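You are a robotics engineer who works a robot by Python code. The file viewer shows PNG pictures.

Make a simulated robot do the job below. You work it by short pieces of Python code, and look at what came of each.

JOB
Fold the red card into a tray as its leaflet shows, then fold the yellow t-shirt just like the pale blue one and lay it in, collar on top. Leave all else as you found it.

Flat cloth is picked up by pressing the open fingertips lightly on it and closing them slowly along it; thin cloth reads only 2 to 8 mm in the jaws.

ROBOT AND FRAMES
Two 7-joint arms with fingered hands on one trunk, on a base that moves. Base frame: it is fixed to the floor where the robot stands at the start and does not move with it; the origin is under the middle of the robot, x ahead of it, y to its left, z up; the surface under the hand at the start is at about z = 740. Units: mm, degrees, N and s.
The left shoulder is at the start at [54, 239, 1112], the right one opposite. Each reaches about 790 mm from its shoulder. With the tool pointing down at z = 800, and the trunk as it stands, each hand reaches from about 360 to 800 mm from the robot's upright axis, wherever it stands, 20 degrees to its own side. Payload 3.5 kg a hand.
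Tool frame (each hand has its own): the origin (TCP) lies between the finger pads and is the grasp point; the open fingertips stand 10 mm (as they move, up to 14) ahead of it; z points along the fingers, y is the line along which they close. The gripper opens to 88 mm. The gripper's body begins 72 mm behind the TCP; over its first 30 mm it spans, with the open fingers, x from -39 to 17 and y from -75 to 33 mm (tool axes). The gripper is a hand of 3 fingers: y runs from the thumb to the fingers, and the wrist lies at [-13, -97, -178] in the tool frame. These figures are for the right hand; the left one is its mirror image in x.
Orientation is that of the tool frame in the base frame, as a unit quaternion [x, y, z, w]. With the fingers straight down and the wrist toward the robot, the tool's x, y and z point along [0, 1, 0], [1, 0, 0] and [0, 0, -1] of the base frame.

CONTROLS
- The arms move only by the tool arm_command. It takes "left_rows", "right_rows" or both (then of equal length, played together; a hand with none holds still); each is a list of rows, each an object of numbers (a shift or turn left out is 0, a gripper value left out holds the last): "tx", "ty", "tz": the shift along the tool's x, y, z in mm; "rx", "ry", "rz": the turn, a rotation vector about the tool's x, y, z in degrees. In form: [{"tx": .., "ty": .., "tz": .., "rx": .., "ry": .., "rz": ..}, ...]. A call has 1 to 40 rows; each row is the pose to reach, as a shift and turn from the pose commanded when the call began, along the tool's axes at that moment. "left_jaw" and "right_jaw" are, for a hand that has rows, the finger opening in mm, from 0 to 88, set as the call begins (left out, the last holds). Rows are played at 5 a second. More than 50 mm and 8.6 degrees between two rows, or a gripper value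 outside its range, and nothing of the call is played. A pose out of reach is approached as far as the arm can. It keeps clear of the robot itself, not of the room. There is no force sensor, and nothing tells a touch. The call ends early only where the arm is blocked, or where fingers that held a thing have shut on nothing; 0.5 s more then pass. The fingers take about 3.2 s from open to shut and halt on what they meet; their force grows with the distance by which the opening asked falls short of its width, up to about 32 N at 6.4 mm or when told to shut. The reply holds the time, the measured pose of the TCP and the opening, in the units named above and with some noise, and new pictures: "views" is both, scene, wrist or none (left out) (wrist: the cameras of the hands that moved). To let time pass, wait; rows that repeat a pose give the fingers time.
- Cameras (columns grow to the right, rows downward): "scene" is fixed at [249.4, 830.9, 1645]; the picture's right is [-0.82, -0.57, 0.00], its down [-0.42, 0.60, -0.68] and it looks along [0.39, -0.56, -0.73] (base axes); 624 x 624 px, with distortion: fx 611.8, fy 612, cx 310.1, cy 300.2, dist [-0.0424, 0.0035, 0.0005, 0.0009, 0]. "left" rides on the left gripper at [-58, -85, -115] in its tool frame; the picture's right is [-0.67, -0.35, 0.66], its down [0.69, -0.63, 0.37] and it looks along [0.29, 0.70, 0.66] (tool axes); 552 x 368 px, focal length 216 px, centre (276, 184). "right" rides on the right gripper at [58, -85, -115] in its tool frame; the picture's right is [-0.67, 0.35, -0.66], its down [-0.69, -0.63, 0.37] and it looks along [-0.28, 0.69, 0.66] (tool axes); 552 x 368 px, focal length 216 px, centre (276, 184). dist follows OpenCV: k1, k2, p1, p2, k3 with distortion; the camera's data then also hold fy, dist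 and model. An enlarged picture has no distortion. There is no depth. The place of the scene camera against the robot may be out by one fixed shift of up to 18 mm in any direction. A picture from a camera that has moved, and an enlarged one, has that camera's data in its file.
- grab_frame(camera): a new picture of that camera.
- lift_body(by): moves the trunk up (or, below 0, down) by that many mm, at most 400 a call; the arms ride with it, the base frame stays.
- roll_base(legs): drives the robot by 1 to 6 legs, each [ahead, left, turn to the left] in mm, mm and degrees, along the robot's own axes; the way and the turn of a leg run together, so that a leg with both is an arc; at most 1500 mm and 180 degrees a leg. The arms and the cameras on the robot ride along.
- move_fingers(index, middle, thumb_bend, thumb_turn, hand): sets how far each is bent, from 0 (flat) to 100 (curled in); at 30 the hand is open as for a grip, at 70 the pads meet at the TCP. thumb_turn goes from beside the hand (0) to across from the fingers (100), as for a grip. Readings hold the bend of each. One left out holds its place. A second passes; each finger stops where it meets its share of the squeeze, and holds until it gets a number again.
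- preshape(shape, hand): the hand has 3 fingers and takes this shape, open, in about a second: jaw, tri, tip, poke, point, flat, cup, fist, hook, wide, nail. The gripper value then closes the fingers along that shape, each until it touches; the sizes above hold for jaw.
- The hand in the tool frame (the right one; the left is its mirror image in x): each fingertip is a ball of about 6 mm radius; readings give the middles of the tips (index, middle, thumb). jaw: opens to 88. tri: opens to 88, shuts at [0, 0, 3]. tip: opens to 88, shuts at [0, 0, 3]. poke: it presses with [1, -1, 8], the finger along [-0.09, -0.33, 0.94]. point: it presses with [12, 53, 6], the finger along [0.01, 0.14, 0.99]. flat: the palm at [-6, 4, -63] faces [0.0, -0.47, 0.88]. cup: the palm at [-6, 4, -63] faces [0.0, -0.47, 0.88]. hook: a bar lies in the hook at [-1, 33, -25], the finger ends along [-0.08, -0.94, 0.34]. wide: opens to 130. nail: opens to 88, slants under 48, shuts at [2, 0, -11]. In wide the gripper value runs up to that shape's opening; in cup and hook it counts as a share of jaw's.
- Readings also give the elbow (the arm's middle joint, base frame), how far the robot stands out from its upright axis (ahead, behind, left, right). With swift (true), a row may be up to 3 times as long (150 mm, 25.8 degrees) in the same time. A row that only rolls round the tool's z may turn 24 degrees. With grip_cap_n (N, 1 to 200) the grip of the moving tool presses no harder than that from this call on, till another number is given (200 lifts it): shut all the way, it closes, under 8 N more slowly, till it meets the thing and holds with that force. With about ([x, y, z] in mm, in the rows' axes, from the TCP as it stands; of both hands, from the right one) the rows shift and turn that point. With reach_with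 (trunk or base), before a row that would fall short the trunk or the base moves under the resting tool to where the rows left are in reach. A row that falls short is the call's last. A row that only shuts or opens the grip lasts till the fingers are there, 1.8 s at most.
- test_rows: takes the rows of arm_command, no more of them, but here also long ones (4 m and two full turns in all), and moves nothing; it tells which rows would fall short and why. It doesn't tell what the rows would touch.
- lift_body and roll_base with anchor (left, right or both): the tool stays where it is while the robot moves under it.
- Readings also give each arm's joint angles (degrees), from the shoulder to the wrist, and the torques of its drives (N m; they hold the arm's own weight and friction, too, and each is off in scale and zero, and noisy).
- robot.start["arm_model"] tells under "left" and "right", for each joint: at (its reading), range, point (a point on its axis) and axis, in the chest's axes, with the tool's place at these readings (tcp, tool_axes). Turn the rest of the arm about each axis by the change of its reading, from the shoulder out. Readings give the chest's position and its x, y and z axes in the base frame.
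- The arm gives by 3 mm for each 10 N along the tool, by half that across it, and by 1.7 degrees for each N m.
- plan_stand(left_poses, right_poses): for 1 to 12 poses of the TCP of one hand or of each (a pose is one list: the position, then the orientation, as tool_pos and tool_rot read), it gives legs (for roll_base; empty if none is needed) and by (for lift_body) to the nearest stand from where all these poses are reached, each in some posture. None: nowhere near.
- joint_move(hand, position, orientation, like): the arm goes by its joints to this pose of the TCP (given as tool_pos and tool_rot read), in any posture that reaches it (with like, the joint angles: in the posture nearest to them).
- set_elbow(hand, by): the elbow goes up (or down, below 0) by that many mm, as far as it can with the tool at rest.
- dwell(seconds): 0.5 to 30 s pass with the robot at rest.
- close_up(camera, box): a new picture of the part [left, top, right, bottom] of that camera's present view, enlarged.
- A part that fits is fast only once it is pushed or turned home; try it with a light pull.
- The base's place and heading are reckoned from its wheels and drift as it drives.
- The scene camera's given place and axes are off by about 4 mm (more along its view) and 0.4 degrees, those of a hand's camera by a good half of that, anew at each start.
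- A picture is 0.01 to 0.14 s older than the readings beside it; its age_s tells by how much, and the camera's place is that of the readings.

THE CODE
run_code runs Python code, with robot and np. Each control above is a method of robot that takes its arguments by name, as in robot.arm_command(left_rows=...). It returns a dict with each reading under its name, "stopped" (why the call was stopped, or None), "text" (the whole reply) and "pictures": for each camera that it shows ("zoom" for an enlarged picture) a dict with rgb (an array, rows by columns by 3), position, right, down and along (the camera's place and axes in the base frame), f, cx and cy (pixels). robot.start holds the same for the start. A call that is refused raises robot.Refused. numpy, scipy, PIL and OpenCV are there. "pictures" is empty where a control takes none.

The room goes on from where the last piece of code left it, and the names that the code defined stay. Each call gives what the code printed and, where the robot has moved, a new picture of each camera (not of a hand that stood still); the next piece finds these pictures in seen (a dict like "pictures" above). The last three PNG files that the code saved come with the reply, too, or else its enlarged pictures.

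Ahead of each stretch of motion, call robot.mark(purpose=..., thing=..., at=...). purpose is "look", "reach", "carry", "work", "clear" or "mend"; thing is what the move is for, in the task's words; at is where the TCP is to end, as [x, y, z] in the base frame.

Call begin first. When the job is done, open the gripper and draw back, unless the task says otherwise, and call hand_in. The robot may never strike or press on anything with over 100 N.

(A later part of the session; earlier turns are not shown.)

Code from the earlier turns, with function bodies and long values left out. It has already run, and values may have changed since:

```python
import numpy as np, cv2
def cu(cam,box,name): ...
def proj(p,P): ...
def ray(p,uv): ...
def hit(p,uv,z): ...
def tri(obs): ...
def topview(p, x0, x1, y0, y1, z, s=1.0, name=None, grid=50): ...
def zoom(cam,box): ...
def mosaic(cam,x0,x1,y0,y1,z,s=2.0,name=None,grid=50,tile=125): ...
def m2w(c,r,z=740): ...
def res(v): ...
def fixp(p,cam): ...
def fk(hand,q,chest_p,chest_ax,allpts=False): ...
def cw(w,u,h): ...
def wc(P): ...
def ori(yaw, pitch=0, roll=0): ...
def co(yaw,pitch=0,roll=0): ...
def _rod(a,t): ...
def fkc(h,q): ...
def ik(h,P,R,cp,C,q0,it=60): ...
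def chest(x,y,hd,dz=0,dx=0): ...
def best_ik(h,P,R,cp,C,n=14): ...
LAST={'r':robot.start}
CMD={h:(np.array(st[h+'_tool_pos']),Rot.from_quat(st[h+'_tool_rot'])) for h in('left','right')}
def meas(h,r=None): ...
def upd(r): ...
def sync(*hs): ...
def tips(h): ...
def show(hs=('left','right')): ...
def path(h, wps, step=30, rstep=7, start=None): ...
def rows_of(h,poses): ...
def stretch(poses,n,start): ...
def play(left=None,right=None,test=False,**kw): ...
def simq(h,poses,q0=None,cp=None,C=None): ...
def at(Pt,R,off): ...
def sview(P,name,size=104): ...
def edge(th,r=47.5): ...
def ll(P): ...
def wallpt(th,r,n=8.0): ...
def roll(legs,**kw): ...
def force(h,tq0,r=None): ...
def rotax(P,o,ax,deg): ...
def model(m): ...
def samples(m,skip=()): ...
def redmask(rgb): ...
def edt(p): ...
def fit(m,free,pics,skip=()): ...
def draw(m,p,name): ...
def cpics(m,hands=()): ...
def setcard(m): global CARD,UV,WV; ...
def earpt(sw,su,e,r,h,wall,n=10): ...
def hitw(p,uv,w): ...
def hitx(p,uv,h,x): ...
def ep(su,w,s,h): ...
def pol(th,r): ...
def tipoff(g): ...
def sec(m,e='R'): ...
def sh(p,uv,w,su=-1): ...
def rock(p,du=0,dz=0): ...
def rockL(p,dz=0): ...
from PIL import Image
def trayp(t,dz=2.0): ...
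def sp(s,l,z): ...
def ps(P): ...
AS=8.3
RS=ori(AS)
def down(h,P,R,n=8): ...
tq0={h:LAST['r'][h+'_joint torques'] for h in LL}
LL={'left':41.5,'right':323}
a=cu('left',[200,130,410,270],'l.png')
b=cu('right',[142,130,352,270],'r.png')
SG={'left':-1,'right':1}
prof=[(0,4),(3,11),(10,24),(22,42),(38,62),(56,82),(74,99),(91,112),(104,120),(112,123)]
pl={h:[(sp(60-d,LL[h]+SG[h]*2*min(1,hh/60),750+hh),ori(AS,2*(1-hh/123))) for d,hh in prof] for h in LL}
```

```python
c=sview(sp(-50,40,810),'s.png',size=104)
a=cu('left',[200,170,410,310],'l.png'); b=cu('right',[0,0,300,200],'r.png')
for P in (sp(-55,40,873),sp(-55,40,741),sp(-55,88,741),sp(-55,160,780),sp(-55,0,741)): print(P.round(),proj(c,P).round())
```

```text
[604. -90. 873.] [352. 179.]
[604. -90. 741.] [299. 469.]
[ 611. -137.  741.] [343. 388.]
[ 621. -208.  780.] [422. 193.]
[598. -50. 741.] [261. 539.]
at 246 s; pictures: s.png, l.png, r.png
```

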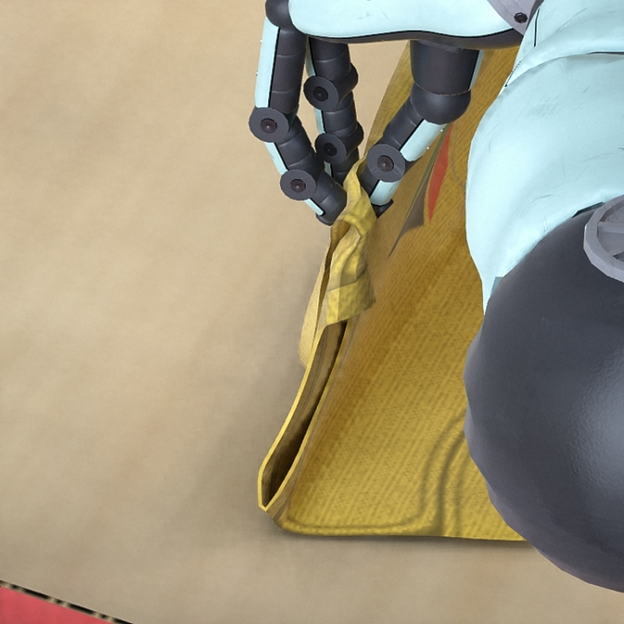

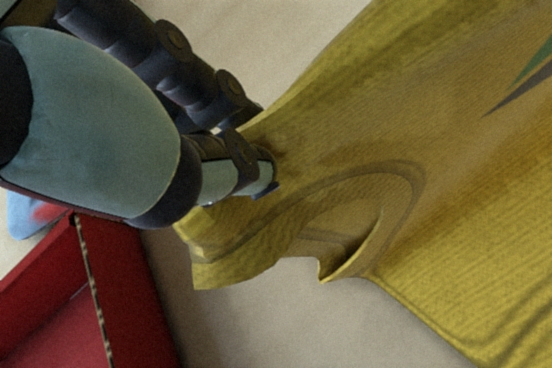

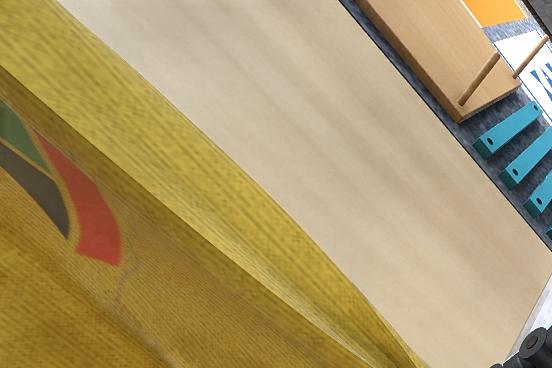

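```python
prof=[]
for d in (114,104,92,79,66,53,41,30,20,11,4,0):
    x=max(0,d-6)/114; prof.append((68-d,5+118*x*(0.62+0.38*x),-12*min(1,(120-d)/100)))
print(np.round(prof,1))
pl={h:[(sp(s,LL[h]+SG[h]*2,750+hh),ori(AS,p)) for s,hh,p in prof] for h in LL}
play(**pl,test=True)
robot.mark(purpose='work',thing='yellow t-shirt, fold the far side under',at=[float(v) for v in pl['left'][-1][0]])
play(**pl); show()
c=sview(sp(20,150,760),'s.png',size=170)
```

```text
[[-46.  114.6  -0.7]
 [-36.  101.   -1.9]
 [-24.   85.7  -3.4]
 [-11.   70.2  -4.9]
 [  2.   55.9  -6.5]
 [ 15.   42.8  -8. ]
 [ 27.   31.7  -9.5]
 [ 38.   22.4 -10.8]
 [ 48.   14.7 -12. ]
 [ 57.    8.3 -12. ]
 [ 64.    5.  -12. ]
 [ 68.    5.  -12. ]]
every row is in reach
left fingertips at the last pose, as now bent (base frame): [[728.0, -77.0, 751.0], [724.0, -62.0, 751.0], [716.0, -73.0, 754.0]]
right fingertips at the last pose, as now bent (base frame): [[767.0, -348.0, 752.0], [766.0, -363.0, 752.0], [758.0, -355.0, 755.0]]
t 249.2 stopped None
left pos [725.  -71.3 755.8] card [ 326.1 -261.3   16.8] dev [-0.5 -0.   0.8] [ 0.1 -0.1  0.1] w 0.0 bend [69.0, 71.0, 70.0, 100.0] elb [443.0, 107.0, 1019.0]
    q [ 76.  32. -72.  69.  73. -76.  81.] tq [12.76, 4.18, 4.31, 0.97, -0.24, 0.03, 0.01] tips [[-6.0, 3.0, 4.1], [8.9, 1.2, 3.4], [0.1, -8.5, 2.4]]
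right pos [ 766.6 -352.8  755.6] card [ 420.7 -529.7   16.6] dev [-0.1  1.   0.6] [0.2 0.1 0.2] w 0.0 bend [70.0, 72.0, 69.0, 100.0] elb [524.0, -561.0, 1072.0]
    q [ 82.  48. -89.  74.  82. -57.  71.] tq [13.17, 5.27, 4.26, -0.64, -0.26, 0.15, -0.04] tips [[6.0, 1.9, 3.0], [-8.4, -1.2, 2.7], [0.2, -7.5, 1.8]]
at 249 s; pictures: scene, right, left, s.png
```

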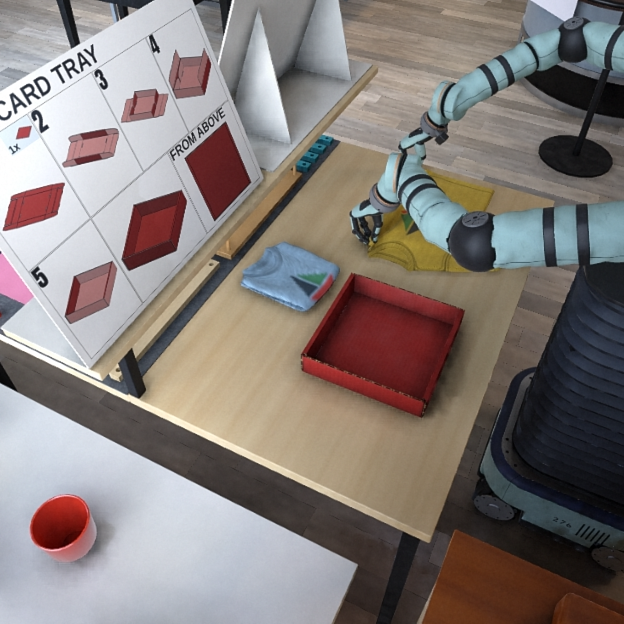

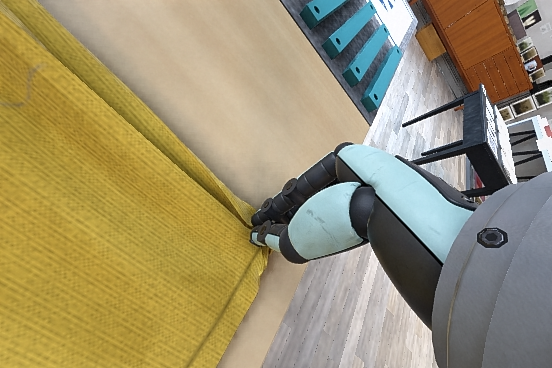

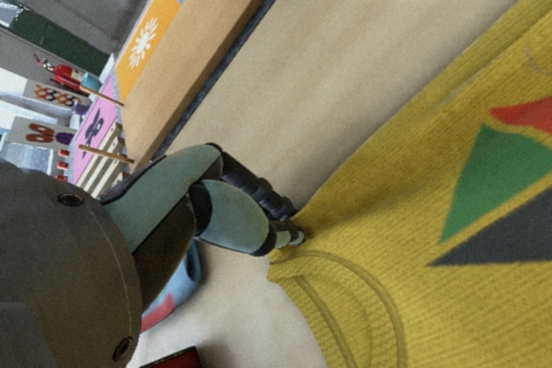

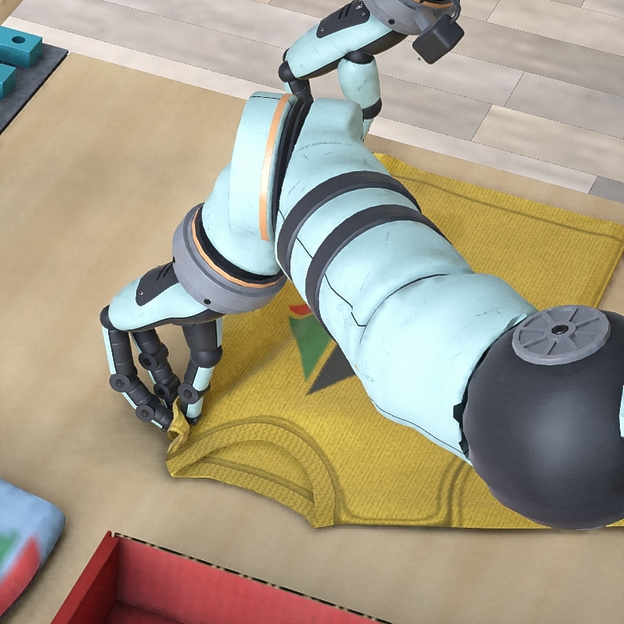

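```python
prof=[(70.5,755,-11),(73,755.5,-9),(75.5,756,-7),(78,757,-5),(80,761,-3),(80,772,-2),(72,792,0),(50,815,0),(18,832,0),(-16,840,0),(-45,840,0),(-62,835,0)]
pl={h:[(sp(s,LL[h]+SG[h]*2,z),ori(AS,p)) for s,z,p in prof] for h in LL}
robot.mark(purpose='clear',thing='yellow t-shirt',at=[float(v) for v in pl['left'][-1][0]])
play(**pl,left_jaw=42,right_jaw=42); show()
A=mosaic('left',430,850,-440,0,742,s=1.4,tile=140)
B=mosaic('right',430,850,-440,0,742,s=1.4,tile=140)
C_=mosaic('scene',430,850,-440,0,742,s=1.4)
Image.fromarray(np.concatenate([A,B,C_],1)).save('m.png')
c=sview(sp(40,170,745),'s.png',size=170)
```

```text
t 252.1 stopped None
left pos [596.8 -90.1 835.2] card [ 203.9 -304.2   96.2] dev [-0.1 -0.1  0.2] [-0.2 -0.   0.1] w 43.2 bend [51.0, 51.0, 50.0, 100.0] elb [411.0, 181.0, 1048.0]
    q [  75.   48.  -74.  119.   67. -101.  122.] tq [11.48, 3.11, 4.85, 1.47, -0.23, -0.1, 0.05] tips [[-4.6, 27.5, 3.5], [9.4, 27.0, 2.9], [-0.1, -28.5, 1.8]]
right pos [ 637.7 -372.1  835.4] card [ 297.8 -573.2   96.4] dev [-0.4  0.4  0.4] [-0.2 -0.  -0.1] w 42.5 bend [51.0, 51.0, 51.0, 100.0] elb [475.0, -656.0, 1124.0]
    q [ 82.  70. -89. 125.  59. -75. 112.] tq [10.7, 3.7, 4.86, 0.07, -0.26, 0.13, 0.01] tips [[4.6, 26.7, 3.1], [-9.2, 27.4, 3.1], [0.3, -27.7, 3.4]]
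at 252 s; pictures: scene, right, left, m.png, s.png
```

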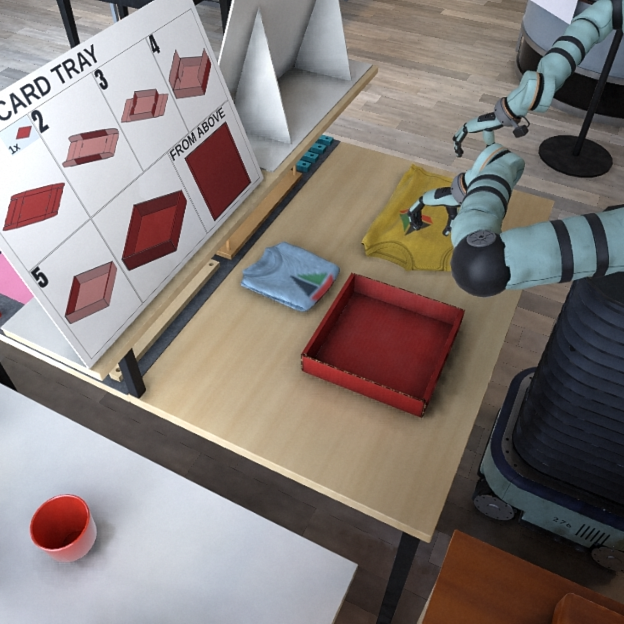

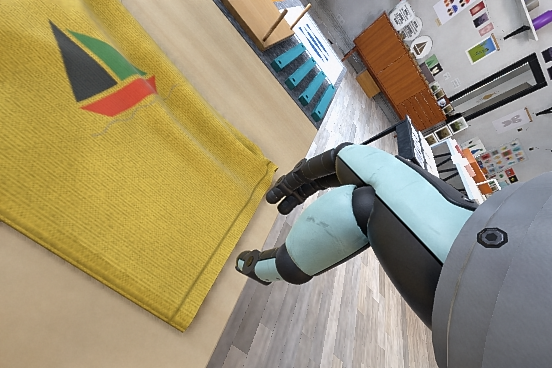

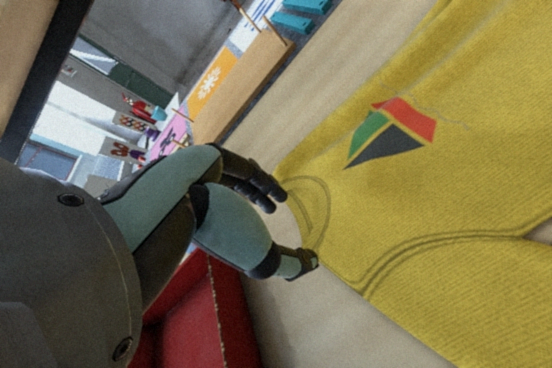

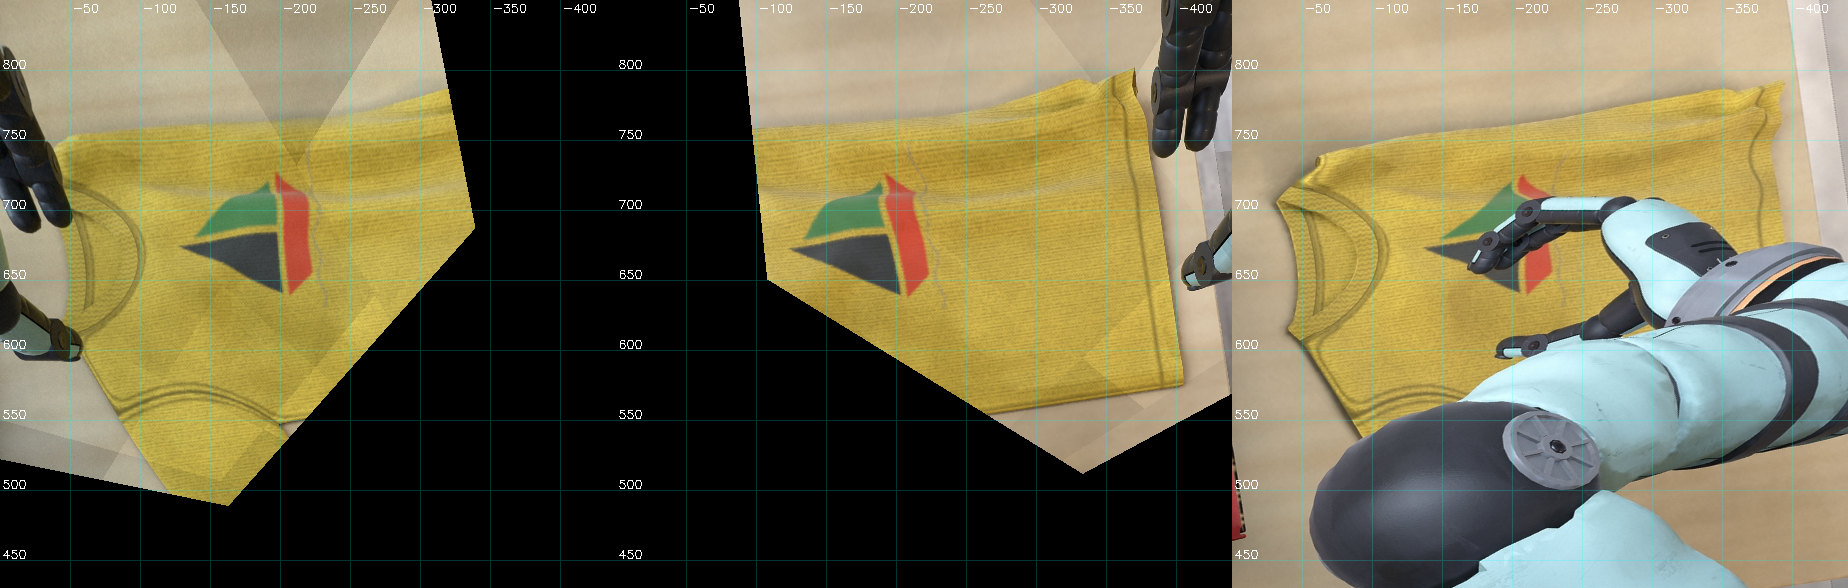

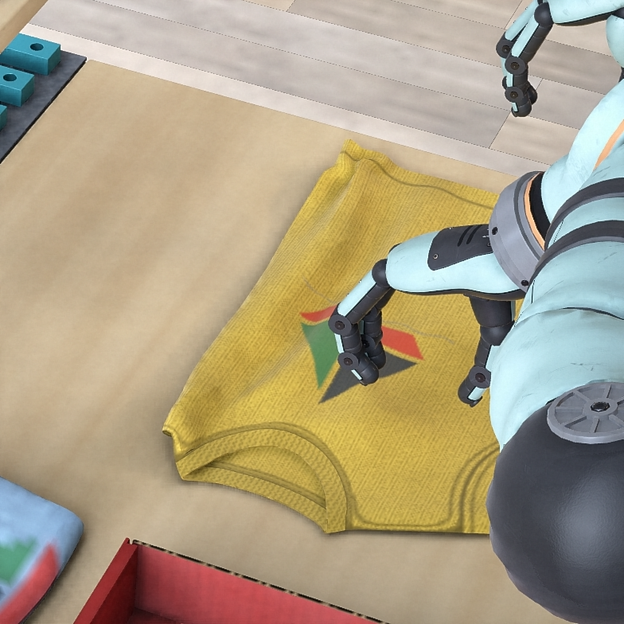

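```python
LL={'left':41.5,'right':322}
pl={h:[(sp(s,LL[h],z),ori(AS,p)) for s,z,p in((-67,818,0.5),(-71,794,1),(-73,772,1.5),(-73,758,2),(-73,751.5,2),(-73,748.4,2))] for h in LL}
robot.mark(purpose='reach',thing='yellow t-shirt, pinch the near fold line',at=[float(v) for v in pl['left'][-1][0]])
play(**pl); show()
for h in LL: print(h,[ps(t).round(1) for t in tips(h)])
ok=all(1.5<(meas(h)[0]-CMD[h][0])[2]<5.5 for h in LL)
a=cu('left',[200,130,410,270+20],'l.png'); b=cu('right',[142,130,352,290],'r.png')
if ok:
    pl={h:[(sp(-73+24*min(1,max(0,(i-0.3)/7.7)),LL[h],748.4+0.6*i/9),ori(AS,2.0)) for i in range(1,10)] for h in LL}
    play(**pl,left_jaw=0,right_jaw=0); show()
    a2=cu('left',[200,130,410,290],'l.png'); b2=cu('right',[142,130,352,290],'r.png')
    Image.fromarray(np.concatenate([np.concatenate([a['rgb'],b['rgb']],1),np.concatenate([a2['rgb'],b2['rgb']],1)],0)).save('lr.png')
c=sview(sp(0,170,745),'s.png',size=170)
```

```text
t 253.6 stopped None
left pos [585.1 -93.8 751.5] card [ 193.1 -310.    12.5] dev [-1.2 -0.2  3.1] [-0.3 -0.1  0.1] w 42.8 bend [51.0, 51.0, 51.0, 100.0] elb [395.0, 171.0, 994.0]
    q [ 65.  43. -80. 113.  49. -95. 122.] tq [7.53, 2.82, 2.28, 1.37, 0.4, 0.07, -0.08] tips [[-4.6, 27.5, 3.5], [9.4, 27.0, 2.9], [-0.3, -26.0, 1.6]]
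right pos [ 625.8 -370.5  751.4] card [ 285.9 -573.9   12.4] dev [-0.9  0.7  3. ] [-0.1  0.  -0. ] w 42.2 bend [51.0, 51.0, 51.0, 100.0] elb [478.0, -645.0, 1067.0]
    q [ 72.  63. -92. 119.  41. -73. 118.] tq [7.77, 3.47, 2.13, 0.55, 0.32, 0.24, -0.06] tips [[4.6, 26.7, 3.1], [-9.2, 27.4, 3.1], [0.0, -27.0, 1.7]]
left [array([-46.6,  46.1, 749. ]), array([-47.1,  32.1, 749.5]), array([-100.1,   41.9,  749. ])]
right [array([-47. , 316.6, 749.2]), array([-46.4, 330.4, 749.3]), array([-100.8,  321.2,  748.8])]
t 256.1 stopped None
left pos [609.5 -91.  752.4] card [ 216.5 -302.6   13.4] dev [-0.5 -0.9  3.4] [-0.3 -0.1  0.1] w 0.0 bend [70.0, 71.0, 69.0, 100.0] elb [404.0, 167.0, 1002.0]
    q [ 68.  43. -80. 109.  50. -90. 119.] tq [7.39, 2.91, 2.04, 0.8, 0.41, 0.0, 0.01] tips [[-6.4, 0.9, 4.0], [8.7, 1.5, 3.9], [-0.1, -13.4, 3.6]]
right pos [ 649.4 -367.3  751.2] card [ 308.4 -566.3   12.2] dev [-1.1  0.4  2.2] [-0.1  0.  -0. ] w 2.0 bend [72.0, 72.0, 63.0, 100.0] elb [484.0, -637.0, 1067.0]
    q [ 73.  62. -92. 114.  43. -69. 115.] tq [8.81, 4.21, 3.22, 0.42, -0.16, -0.12, 0.01] tips [[5.2, -1.7, 1.8], [-8.9, -0.4, 2.0], [0.2, -13.8, 2.5]]
at 256 s; pictures: scene, right, left, r.png, lr.png, s.png
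```

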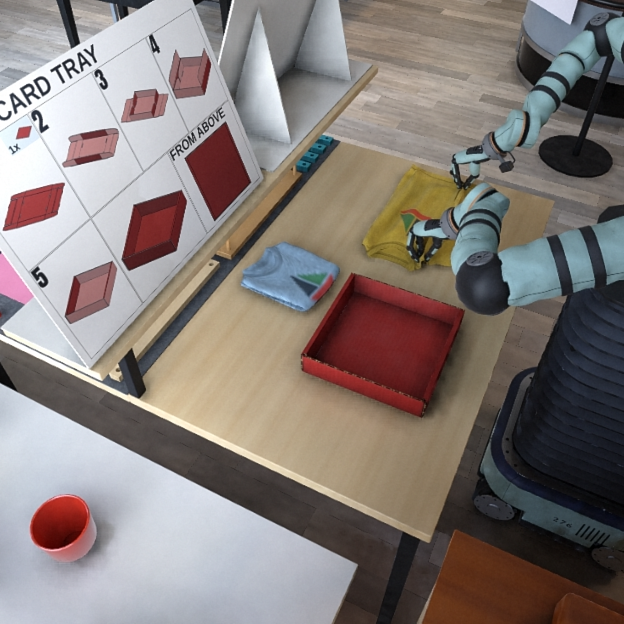

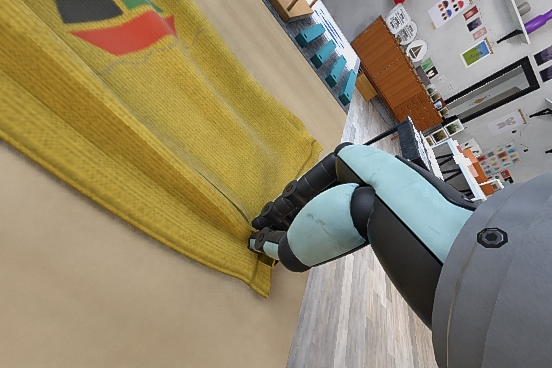

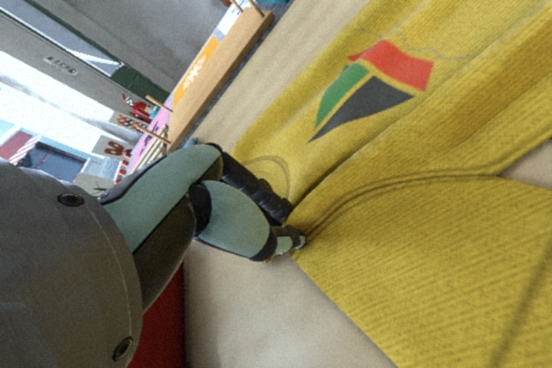

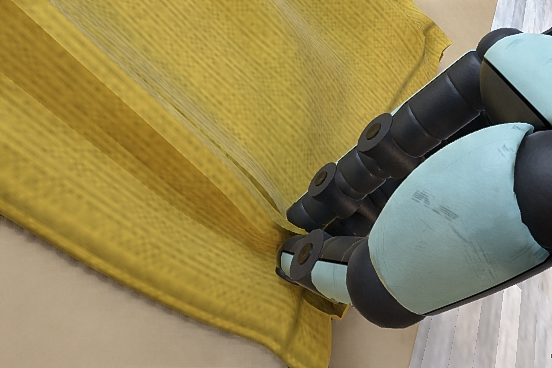

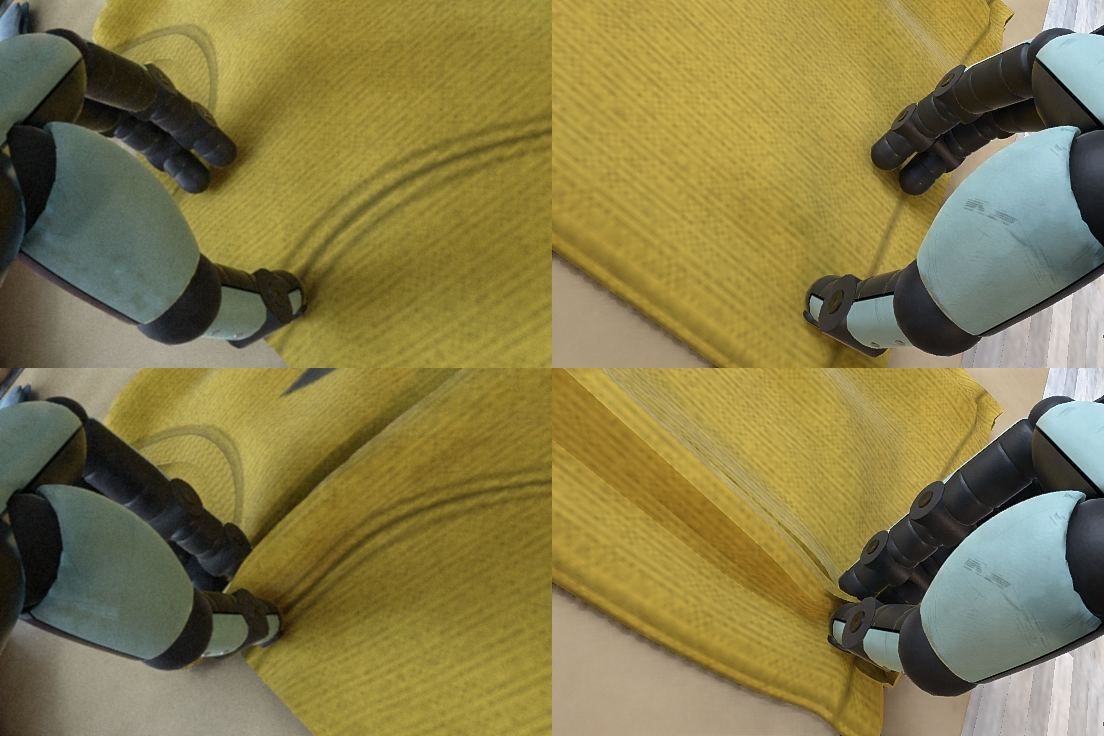

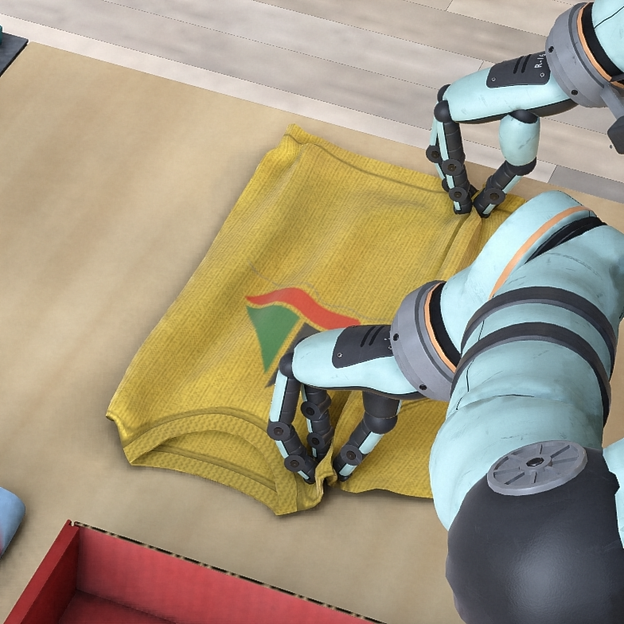

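```python
prof=[(0,4),(3,11),(9,24),(21,42),(36,62),(54,82),(72,98),(88,110),(101,117),(108,120)]
pl={h:[(sp(-49+d,LL[h]+SG[h]*2*min(1,hh/60),750+hh),ori(AS,2*(1-hh/120))) for d,hh in prof] for h in LL}
robot.mark(purpose='work',thing='yellow t-shirt, fold the near side under',at=[float(v) for v in pl['left'][-1][0]])
play(**pl); show()
c=sview(sp(40,150,790),'s.png',size=170)
```

```text
t 259.0 stopped None
left pos [716.7 -72.6 870.5] card [ 318.2 -264.1  131.5] dev [ 0.1 -0.   0.5] [-0.1 -0.2  0.1] w 0.0 bend [71.0, 71.0, 67.0, 100.0] elb [438.0, 151.0, 1077.0]
    q [ 83.  44. -72.  92.  71. -86.  98.] tq [13.08, 3.79, 5.51, 0.84, -0.32, -0.01, 0.07] tips [[-5.2, 1.0, 4.0], [8.5, 0.2, 3.7], [-0.3, -11.2, 2.4]]
right pos [ 757.4 -354.4  870.5] card [ 412.  -533.   131.5] dev [-0.3 -0.3  0.5] [-0.1 -0.1  0.1] w 0.0 bend [72.0, 73.0, 65.0, 100.0] elb [507.0, -609.0, 1138.0]
    q [ 91.  62. -88.  98.  73. -64.  88.] tq [12.74, 3.87, 5.79, -1.5, -0.3, 0.11, -0.06] tips [[4.4, -2.7, 1.6], [-9.4, -2.2, 3.0], [-0.5, -11.8, 1.9]]
at 259 s; pictures: scene, right, left, s.png
```

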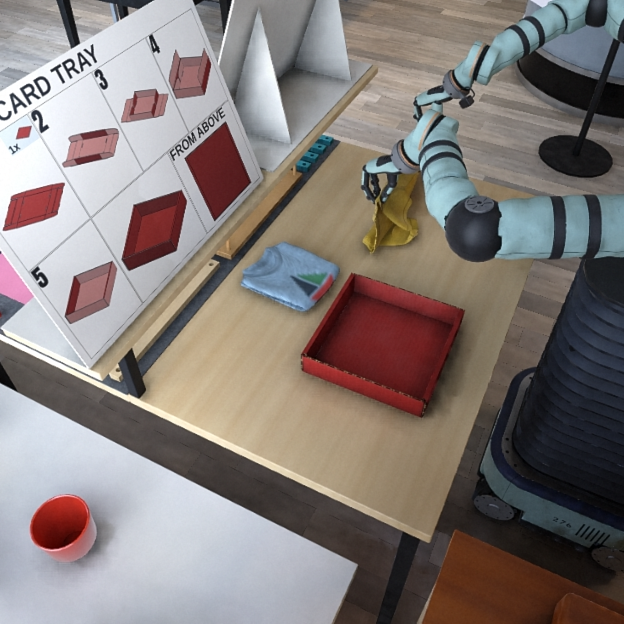

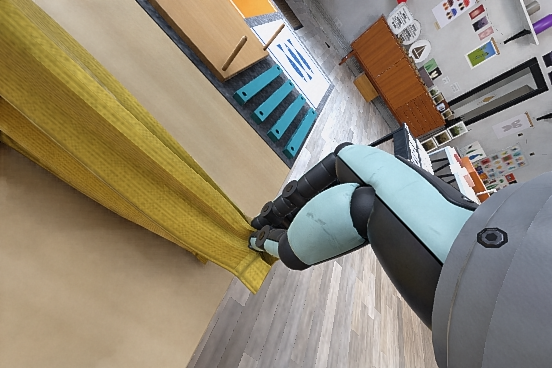

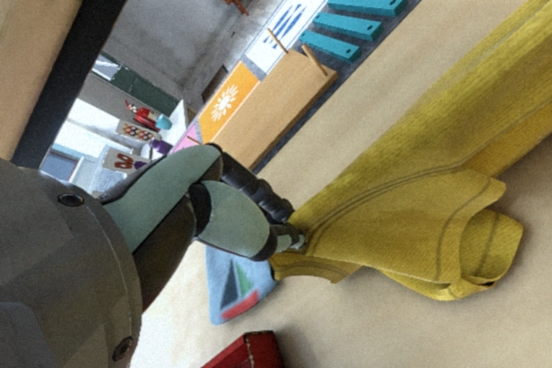

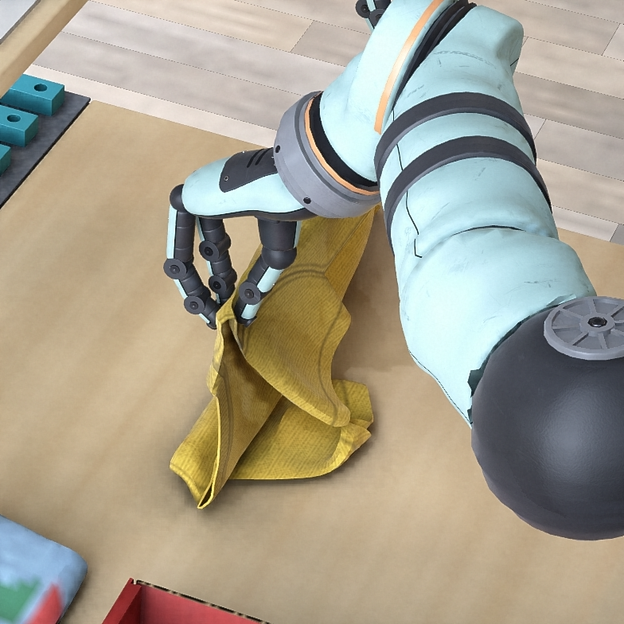

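```python
c=sview(sp(10,80,790),'s.png',size=104)
a=cu('left',[320,150,545,300+20],'l.png'); b=cu('right',[0,80,300,300],'r.png')
```

```text
at 260 s; pictures: s.png, l.png, r.png
```

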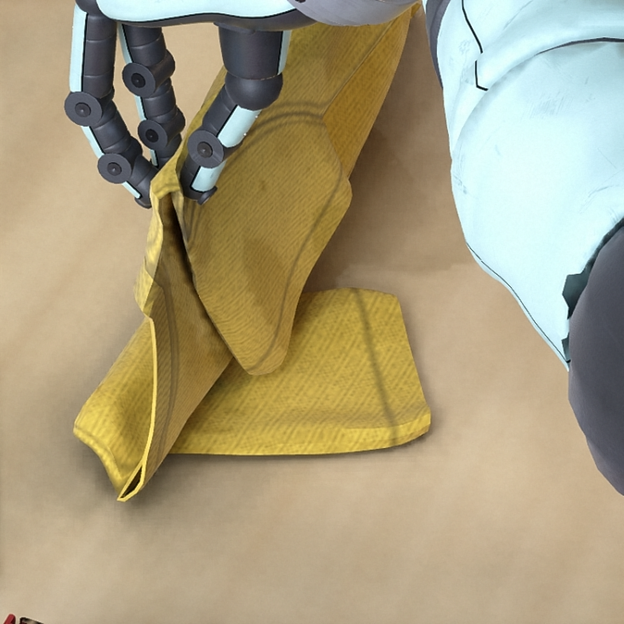

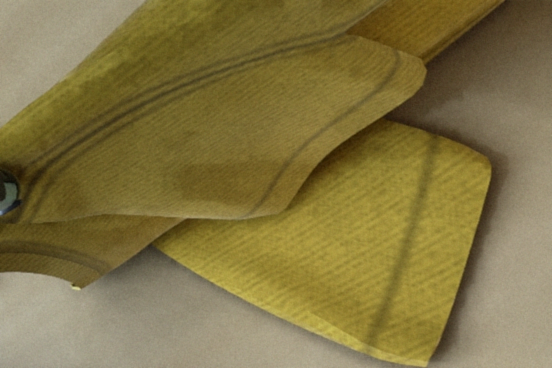

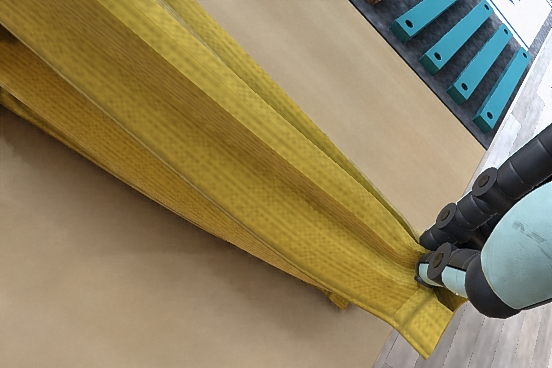

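```python
X,e=tri([(c,(265,373)),(a,(283,211))]); print('tip before',ps(X).round(),e)
X,e=tri([(c,(351,195)),(a,(426,70))]); print('lower cuff corner before',ps(X).round(),e)
X,e=tri([(c,(430,420)),(a,(430,363))]); print('far sleeve tip',ps(X).round(),e)
X,e=tri([(c,(398,296)),(a,(491,163))]); print('far sleeve corner',ps(X).round(),e)
c=sview(sp(10,80,790),'s.png',size=104)
a=cu('left',[320,150,545,300+20],'l.png')
```

```text
tip before [ 28.  94. 745.] [1.5543756431431455, 1.5543756431433775]
lower cuff corner before [ 25. 156. 788.] [1.5208492371487623, 1.5208492371486344]
far sleeve tip [-34.  93. 748.] [1.2668333095254158, 1.266833309525328]
far sleeve corner [  1. 153. 750.] [1.7590970264627719, 1.7590970264627361]
at 260 s; pictures: s.png, l.png
```

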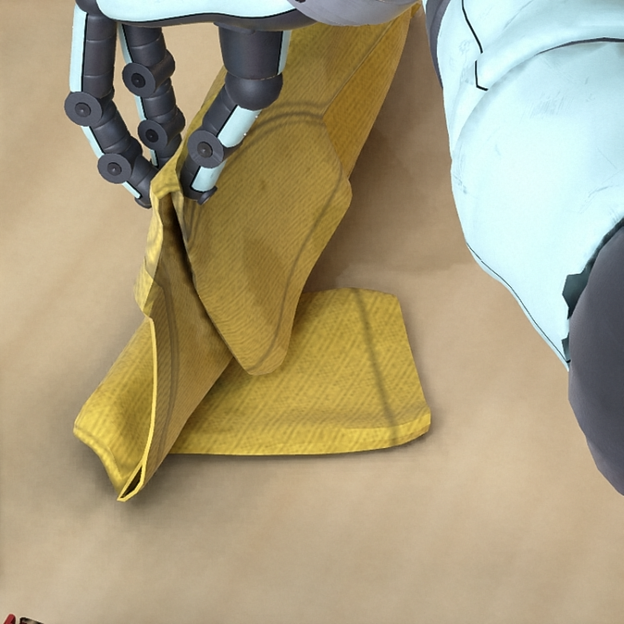

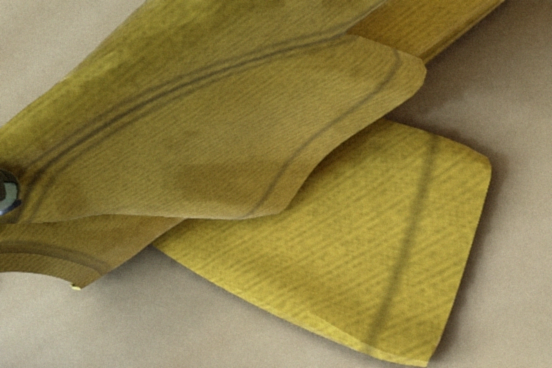

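```python
prof=[(113,127),(118,133),(120,136)]
pl={h:[(sp(-49+d,LL[h]+SG[h]*2,750+hh),ori(AS,0)) for d,hh in prof] for h in LL}
robot.mark(purpose='work',thing='yellow t-shirt, fold the near side under',at=[float(v) for v in pl['left'][-1][0]])
play(**pl)
c=sview(sp(10,80,790),'s.png',size=104)
c=sview(sp(10,80,790),'s.png',size=104)
a=cu('left',[320,150,545,300+20],'l.png')
```

```text
at 261 s; pictures: scene, right, left, s.png, l.png
```

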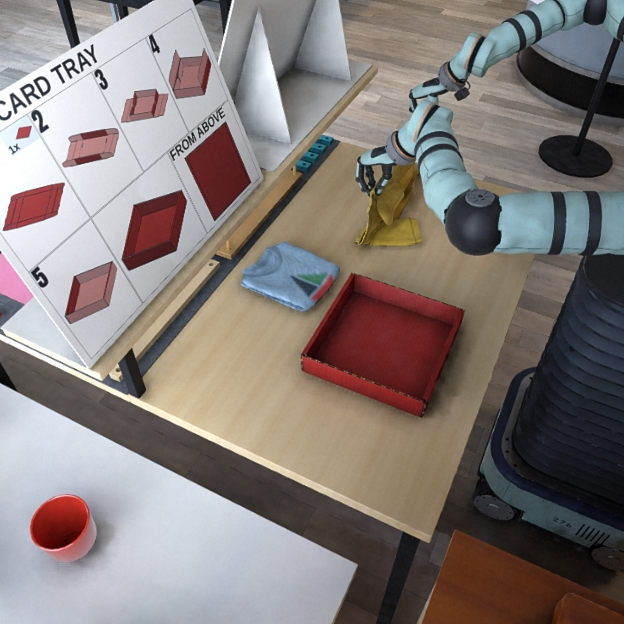

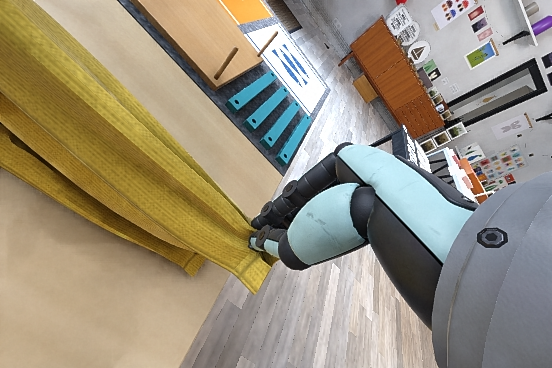

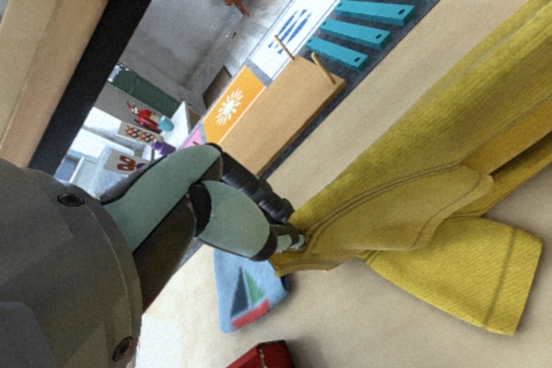

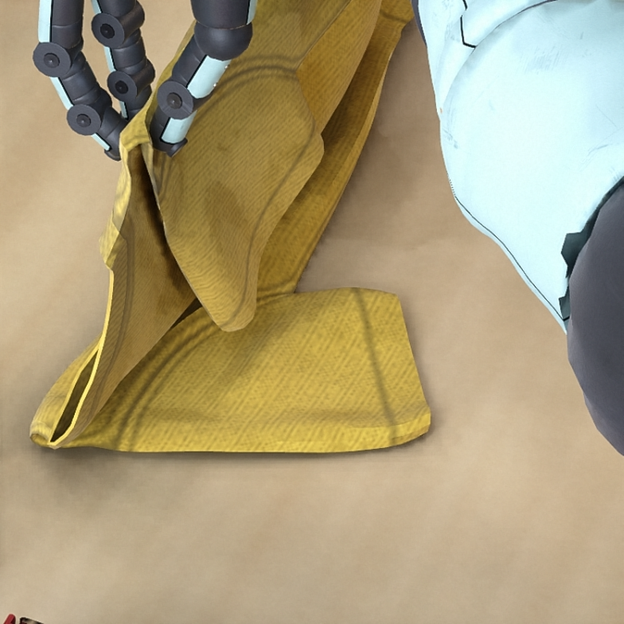

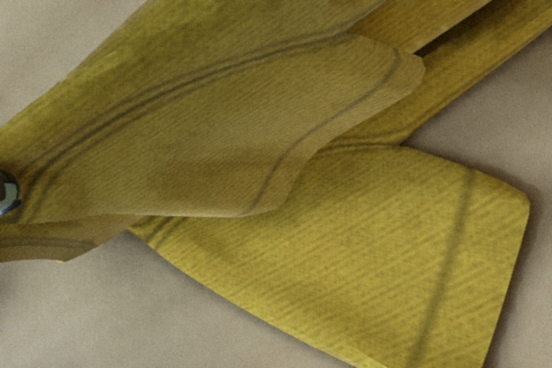

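```python
prof=[(76,127,2),(73,117,4),(61,107,5),(47,94,6),(33,79,7),(19,63,8),(5,48,9),(-8,35,10),(-20,24,11),(-31,15,12),(-40,9,12),(-47,6,12),(-51,5.5,12)]
pl={h:[(sp(s,LL[h]+SG[h]*2,750+hh),ori(AS,p)) for s,hh,p in prof] for h in LL}
robot.mark(purpose='work',thing='yellow t-shirt, fold the near side under',at=[float(v) for v in pl['left'][-1][0]])
play(**pl); show()
c=sview(sp(0,170,745),'s.png',size=170)
A=mosaic('left',530,850,-440,0,745,s=1.4,tile=140)
B=mosaic('right',530,850,-440,0,745,s=1.4,tile=140)
C_=mosaic('scene',530,850,-440,0,745,s=1.4)
Image.fromarray(np.concatenate([A,B,C_],1)).save('m.png')
```

```text
t 264.3 stopped None
left pos [607.3 -88.4 755.6] card [ 213.9 -300.5   16.6] dev [-0.4  0.   0.1] [-0.2  0.2  0.2] w 0.0 bend [71.0, 71.0, 67.0, 100.0] elb [388.0, 170.0, 981.0]
    q [ 63.  43. -80. 112.  37. -96. 124.] tq [10.31, 2.75, 4.19, 2.46, -0.18, -0.09, 0.02] tips [[-5.2, 1.0, 4.0], [9.0, 1.3, 3.9], [-0.3, -11.2, 2.4]]
right pos [ 648.6 -369.5  756.4] card [ 308.  -568.6   17.4] dev [-0.2  0.5  0.9] [-0.   0.2  0.1] w 0.0 bend [72.0, 72.0, 65.0, 100.0] elb [469.0, -650.0, 1049.0]
    q [ 67.  63. -90. 118.  28. -75. 123.] tq [7.92, 5.65, 3.0, 1.51, 0.16, 0.06, -0.04] tips [[4.4, -2.7, 1.6], [-9.4, -2.2, 3.0], [0.1, -10.9, 1.8]]
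at 264 s; pictures: scene, right, left, s.png, m.png
```

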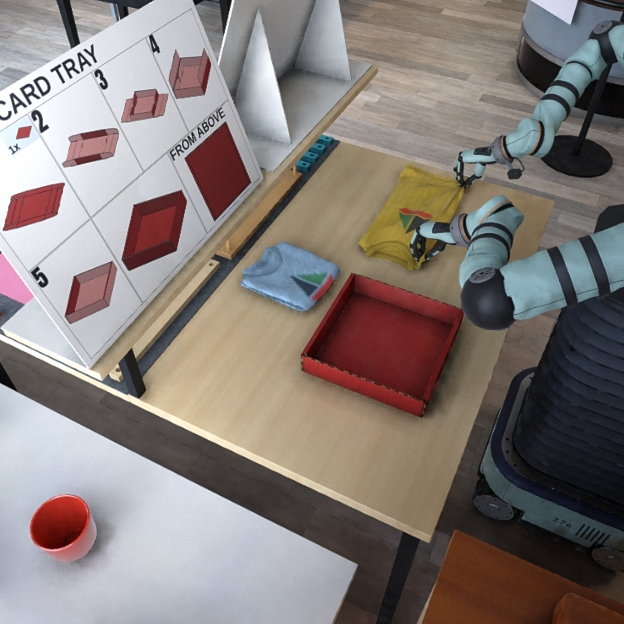

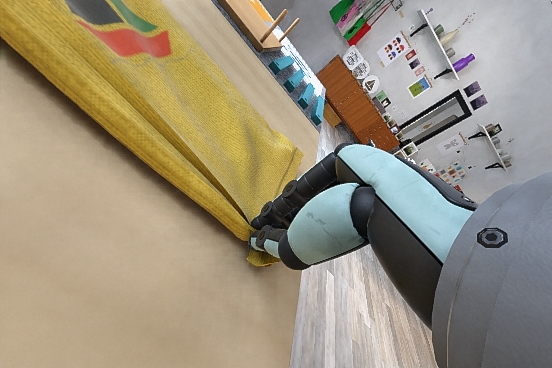

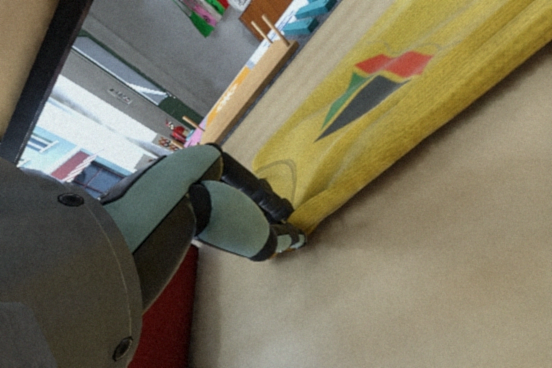

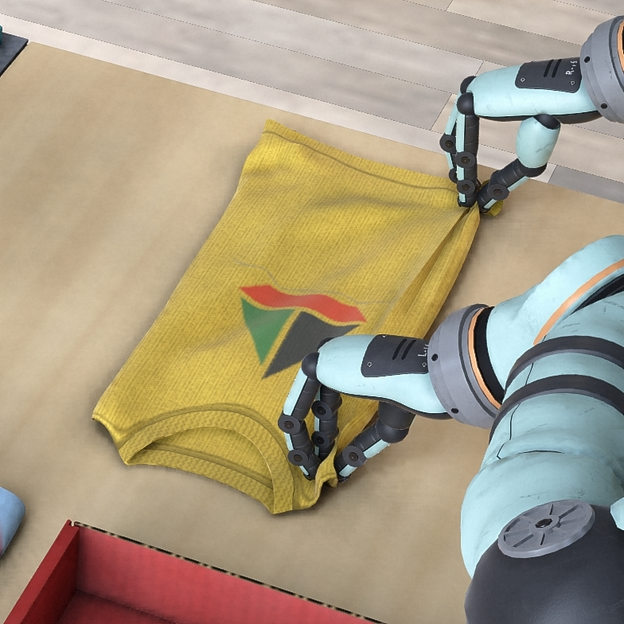

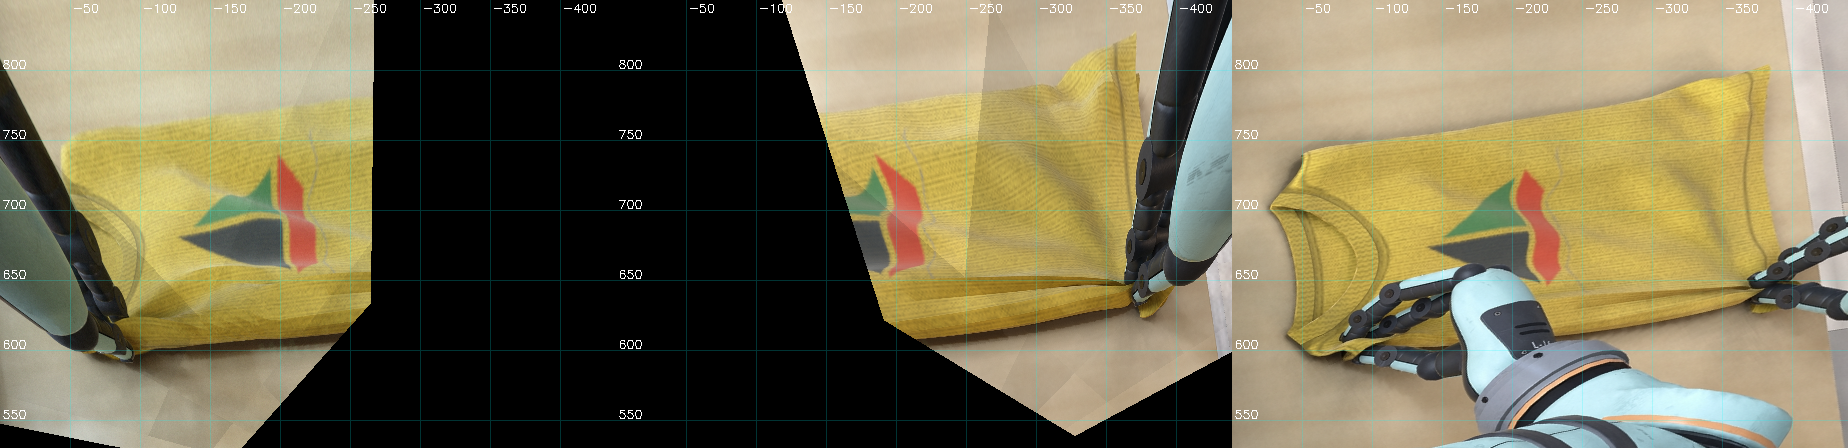

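```python
def q7(P,R): return [float(v) for v in np.r_[P,R.as_quat()]]
for far in('right','left'):
    S_={'left':-48,'right':62} if far=='right' else {'left':62,'right':-48}
    pl={'left':[(sp(S_['left'],180,z),ori(AS-90)) for z in(830,750,900,982)],'right':[(sp(S_['right'],180,z),ori(AS+90)) for z in(830,750,900,982)]}
    print('FAR',far)
    play(**pl,test=True)
    r=robot.plan_stand(left_poses=[q7(*p) for p in pl['left']],right_poses=[q7(*p) for p in pl['right']]); print(r['text'] if isinstance(r,dict) else r)
    for bx,dz in((122,0),(147,0),(147,-60),(122,-80)):
        cp,C=chest(bx,-244.5+(bx-122)*0.137,7.8,dz)
        for h in pl:
            q=np.array(LAST['r'][h+'_joint angles']); o=[]
            for P,R in pl[h]:
                q,err,mg,el=ik(h,P,R,cp,C,q,60); o.append((round(err,1),round(mg),int(q[3])))
            print('  ',bx,dz,h,o,q.round())
```

```text
FAR right
every row is in reach
left fingertips at the last pose, as now bent (base frame): [[626.0, -228.0, 980.0], [640.0, -227.0, 979.0], [629.0, -216.0, 980.0]]
right fingertips at the last pose, as now bent (base frame): [[735.0, -215.0, 980.0], [749.0, -212.0, 980.0], [741.0, -222.0, 980.0]]
legs: [[75.0, 75.0, 0.0]]
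by: -100.0
   122 0 left [(np.float64(0.0), 21, 80), (np.float64(0.0), 32, 71), (np.float64(0.0), 38, 84), (np.float64(0.0), 45, 85)] [ 118.   40. -100.   85.  -54.   48.  127.]
   122 0 right [(np.float64(0.0), 45, 46), (np.float64(0.0), 26, 28), (np.float64(0.0), 51, 52), (np.float64(0.0), 51, 53)] [103.  38. -82.  53. -71.  81.  96.]
   147 0 left [(np.float64(0.0), 18, 87), (np.float64(0.0), 25, 79), (np.float64(0.0), 30, 91), (np.float64(0.0), 39, 92)] [ 124.   41. -108.   92.  -45.   41.  127.]
   147 0 right [(np.float64(0.0), 41, 59), (np.float64(0.0), 46, 48), (np.float64(0.0), 62, 64), (np.float64(0.0), 63, 65)] [103.  44. -83.  65. -69.  75. 103.]
   147 -60 left [(np.float64(0.0), 51, 91), (np.float64(0.0), 53, 86), (np.float64(0.0), 49, 92), (np.float64(0.0), 40, 89)] [ 92.  34. -49.  89. 124. -91.  10.]
   147 -60 right [(np.float64(0.0), 41, 64), (np.float64(0.0), 56, 57), (np.float64(0.0), 62, 65), (np.float64(0.0), 60, 62)] [109.  44. -83.  62. -69.  82. 102.]
   122 -80 left [(np.float64(0.0), 48, 84), (np.float64(0.0), 50, 80), (np.float64(0.0), 47, 84), (np.float64(0.0), 38, 80)] [ 93.  31. -45.  81. 126. -97.   8.]
   122 -80 right [(np.float64(0.0), 45, 53), (np.float64(0.0), 45, 46), (np.float64(0.0), 51, 53), (np.float64(0.0), 45, 47)] [111.  38. -83.  47. -71.  91.  93.]
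FAR left
left hand would fall short: row 2 (row 2: the arm is stretched; short by 37.0 mm and 0.0 degrees; another posture of the arm reaches the last pose; with reach_with the robot looks for a place from which the rows are in reach)
left fingertips at the last pose, as now bent (base frame): [[734.0, -212.0, 980.0], [748.0, -211.0, 979.0], [738.0, -200.0, 980.0]]
right fingertips at the last pose, as now bent (base frame): [[626.0, -231.0, 980.0], [640.0, -228.0, 980.0], [632.0, -238.0, 980.0]]
legs: [[150.0, 75.0, 0.0]]
by: -100.0
   122 0 left [(np.float64(0.0), 25, 26), (np.float64(25.6), 28, 29), (np.float64(0.0), 35, 37), (np.float64(0.0), 36, 38)] [106.  22. -82.  38. -72.  80. 100.]
   122 0 right [(np.float64(0.0), 25, 89), (np.float64(0.0), 39, 81), (np.float64(0.0), 49, 93), (np.float64(0.0), 50, 94)] [108.  57. -91.  94. -65.  58. 120.]
   147 0 left [(np.float64(0.0), 40, 46), (np.float64(0.0), 27, 28), (np.float64(0.0), 49, 53), (np.float64(0.0), 51, 53)] [107.  28. -84.  54. -69.  72. 109.]
   147 0 right [(np.float64(0.0), 20, 96), (np.float64(0.0), 31, 88), (np.float64(0.0), 42, 100), (np.float64(0.0), 43, 101)] [110.  59. -94. 101. -64.  54. 124.]
   147 -60 left [(np.float64(0.0), 42, 52), (np.float64(0.0), 33, 43), (np.float64(0.0), 39, 53), (np.float64(0.0), 40, 49)] [  95.   17.  -32.   49.  117. -108.   -8.]
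   147 -60 right [(np.float64(0.0), 21, 99), (np.float64(0.0), 33, 95), (np.float64(0.0), 43, 101), (np.float64(0.0), 45, 98)] [114.  61. -89.  99. -64.  63. 124.]
   122 -80 left [(np.float64(0.0), 35, 37), (np.float64(0.0), 24, 25), (np.float64(0.0), 34, 37), (np.float64(0.1), 26, 27)] [ 103.   10.  -18.   28.  107. -113.  -17.]
   122 -80 right [(np.float64(0.0), 28, 93), (np.float64(0.0), 41, 89), (np.float64(0.0), 50, 94), (np.float64(0.0), 53, 90)] [114.  58. -86.  90. -65.  70. 119.]
at 264 s; pictures: scene
```

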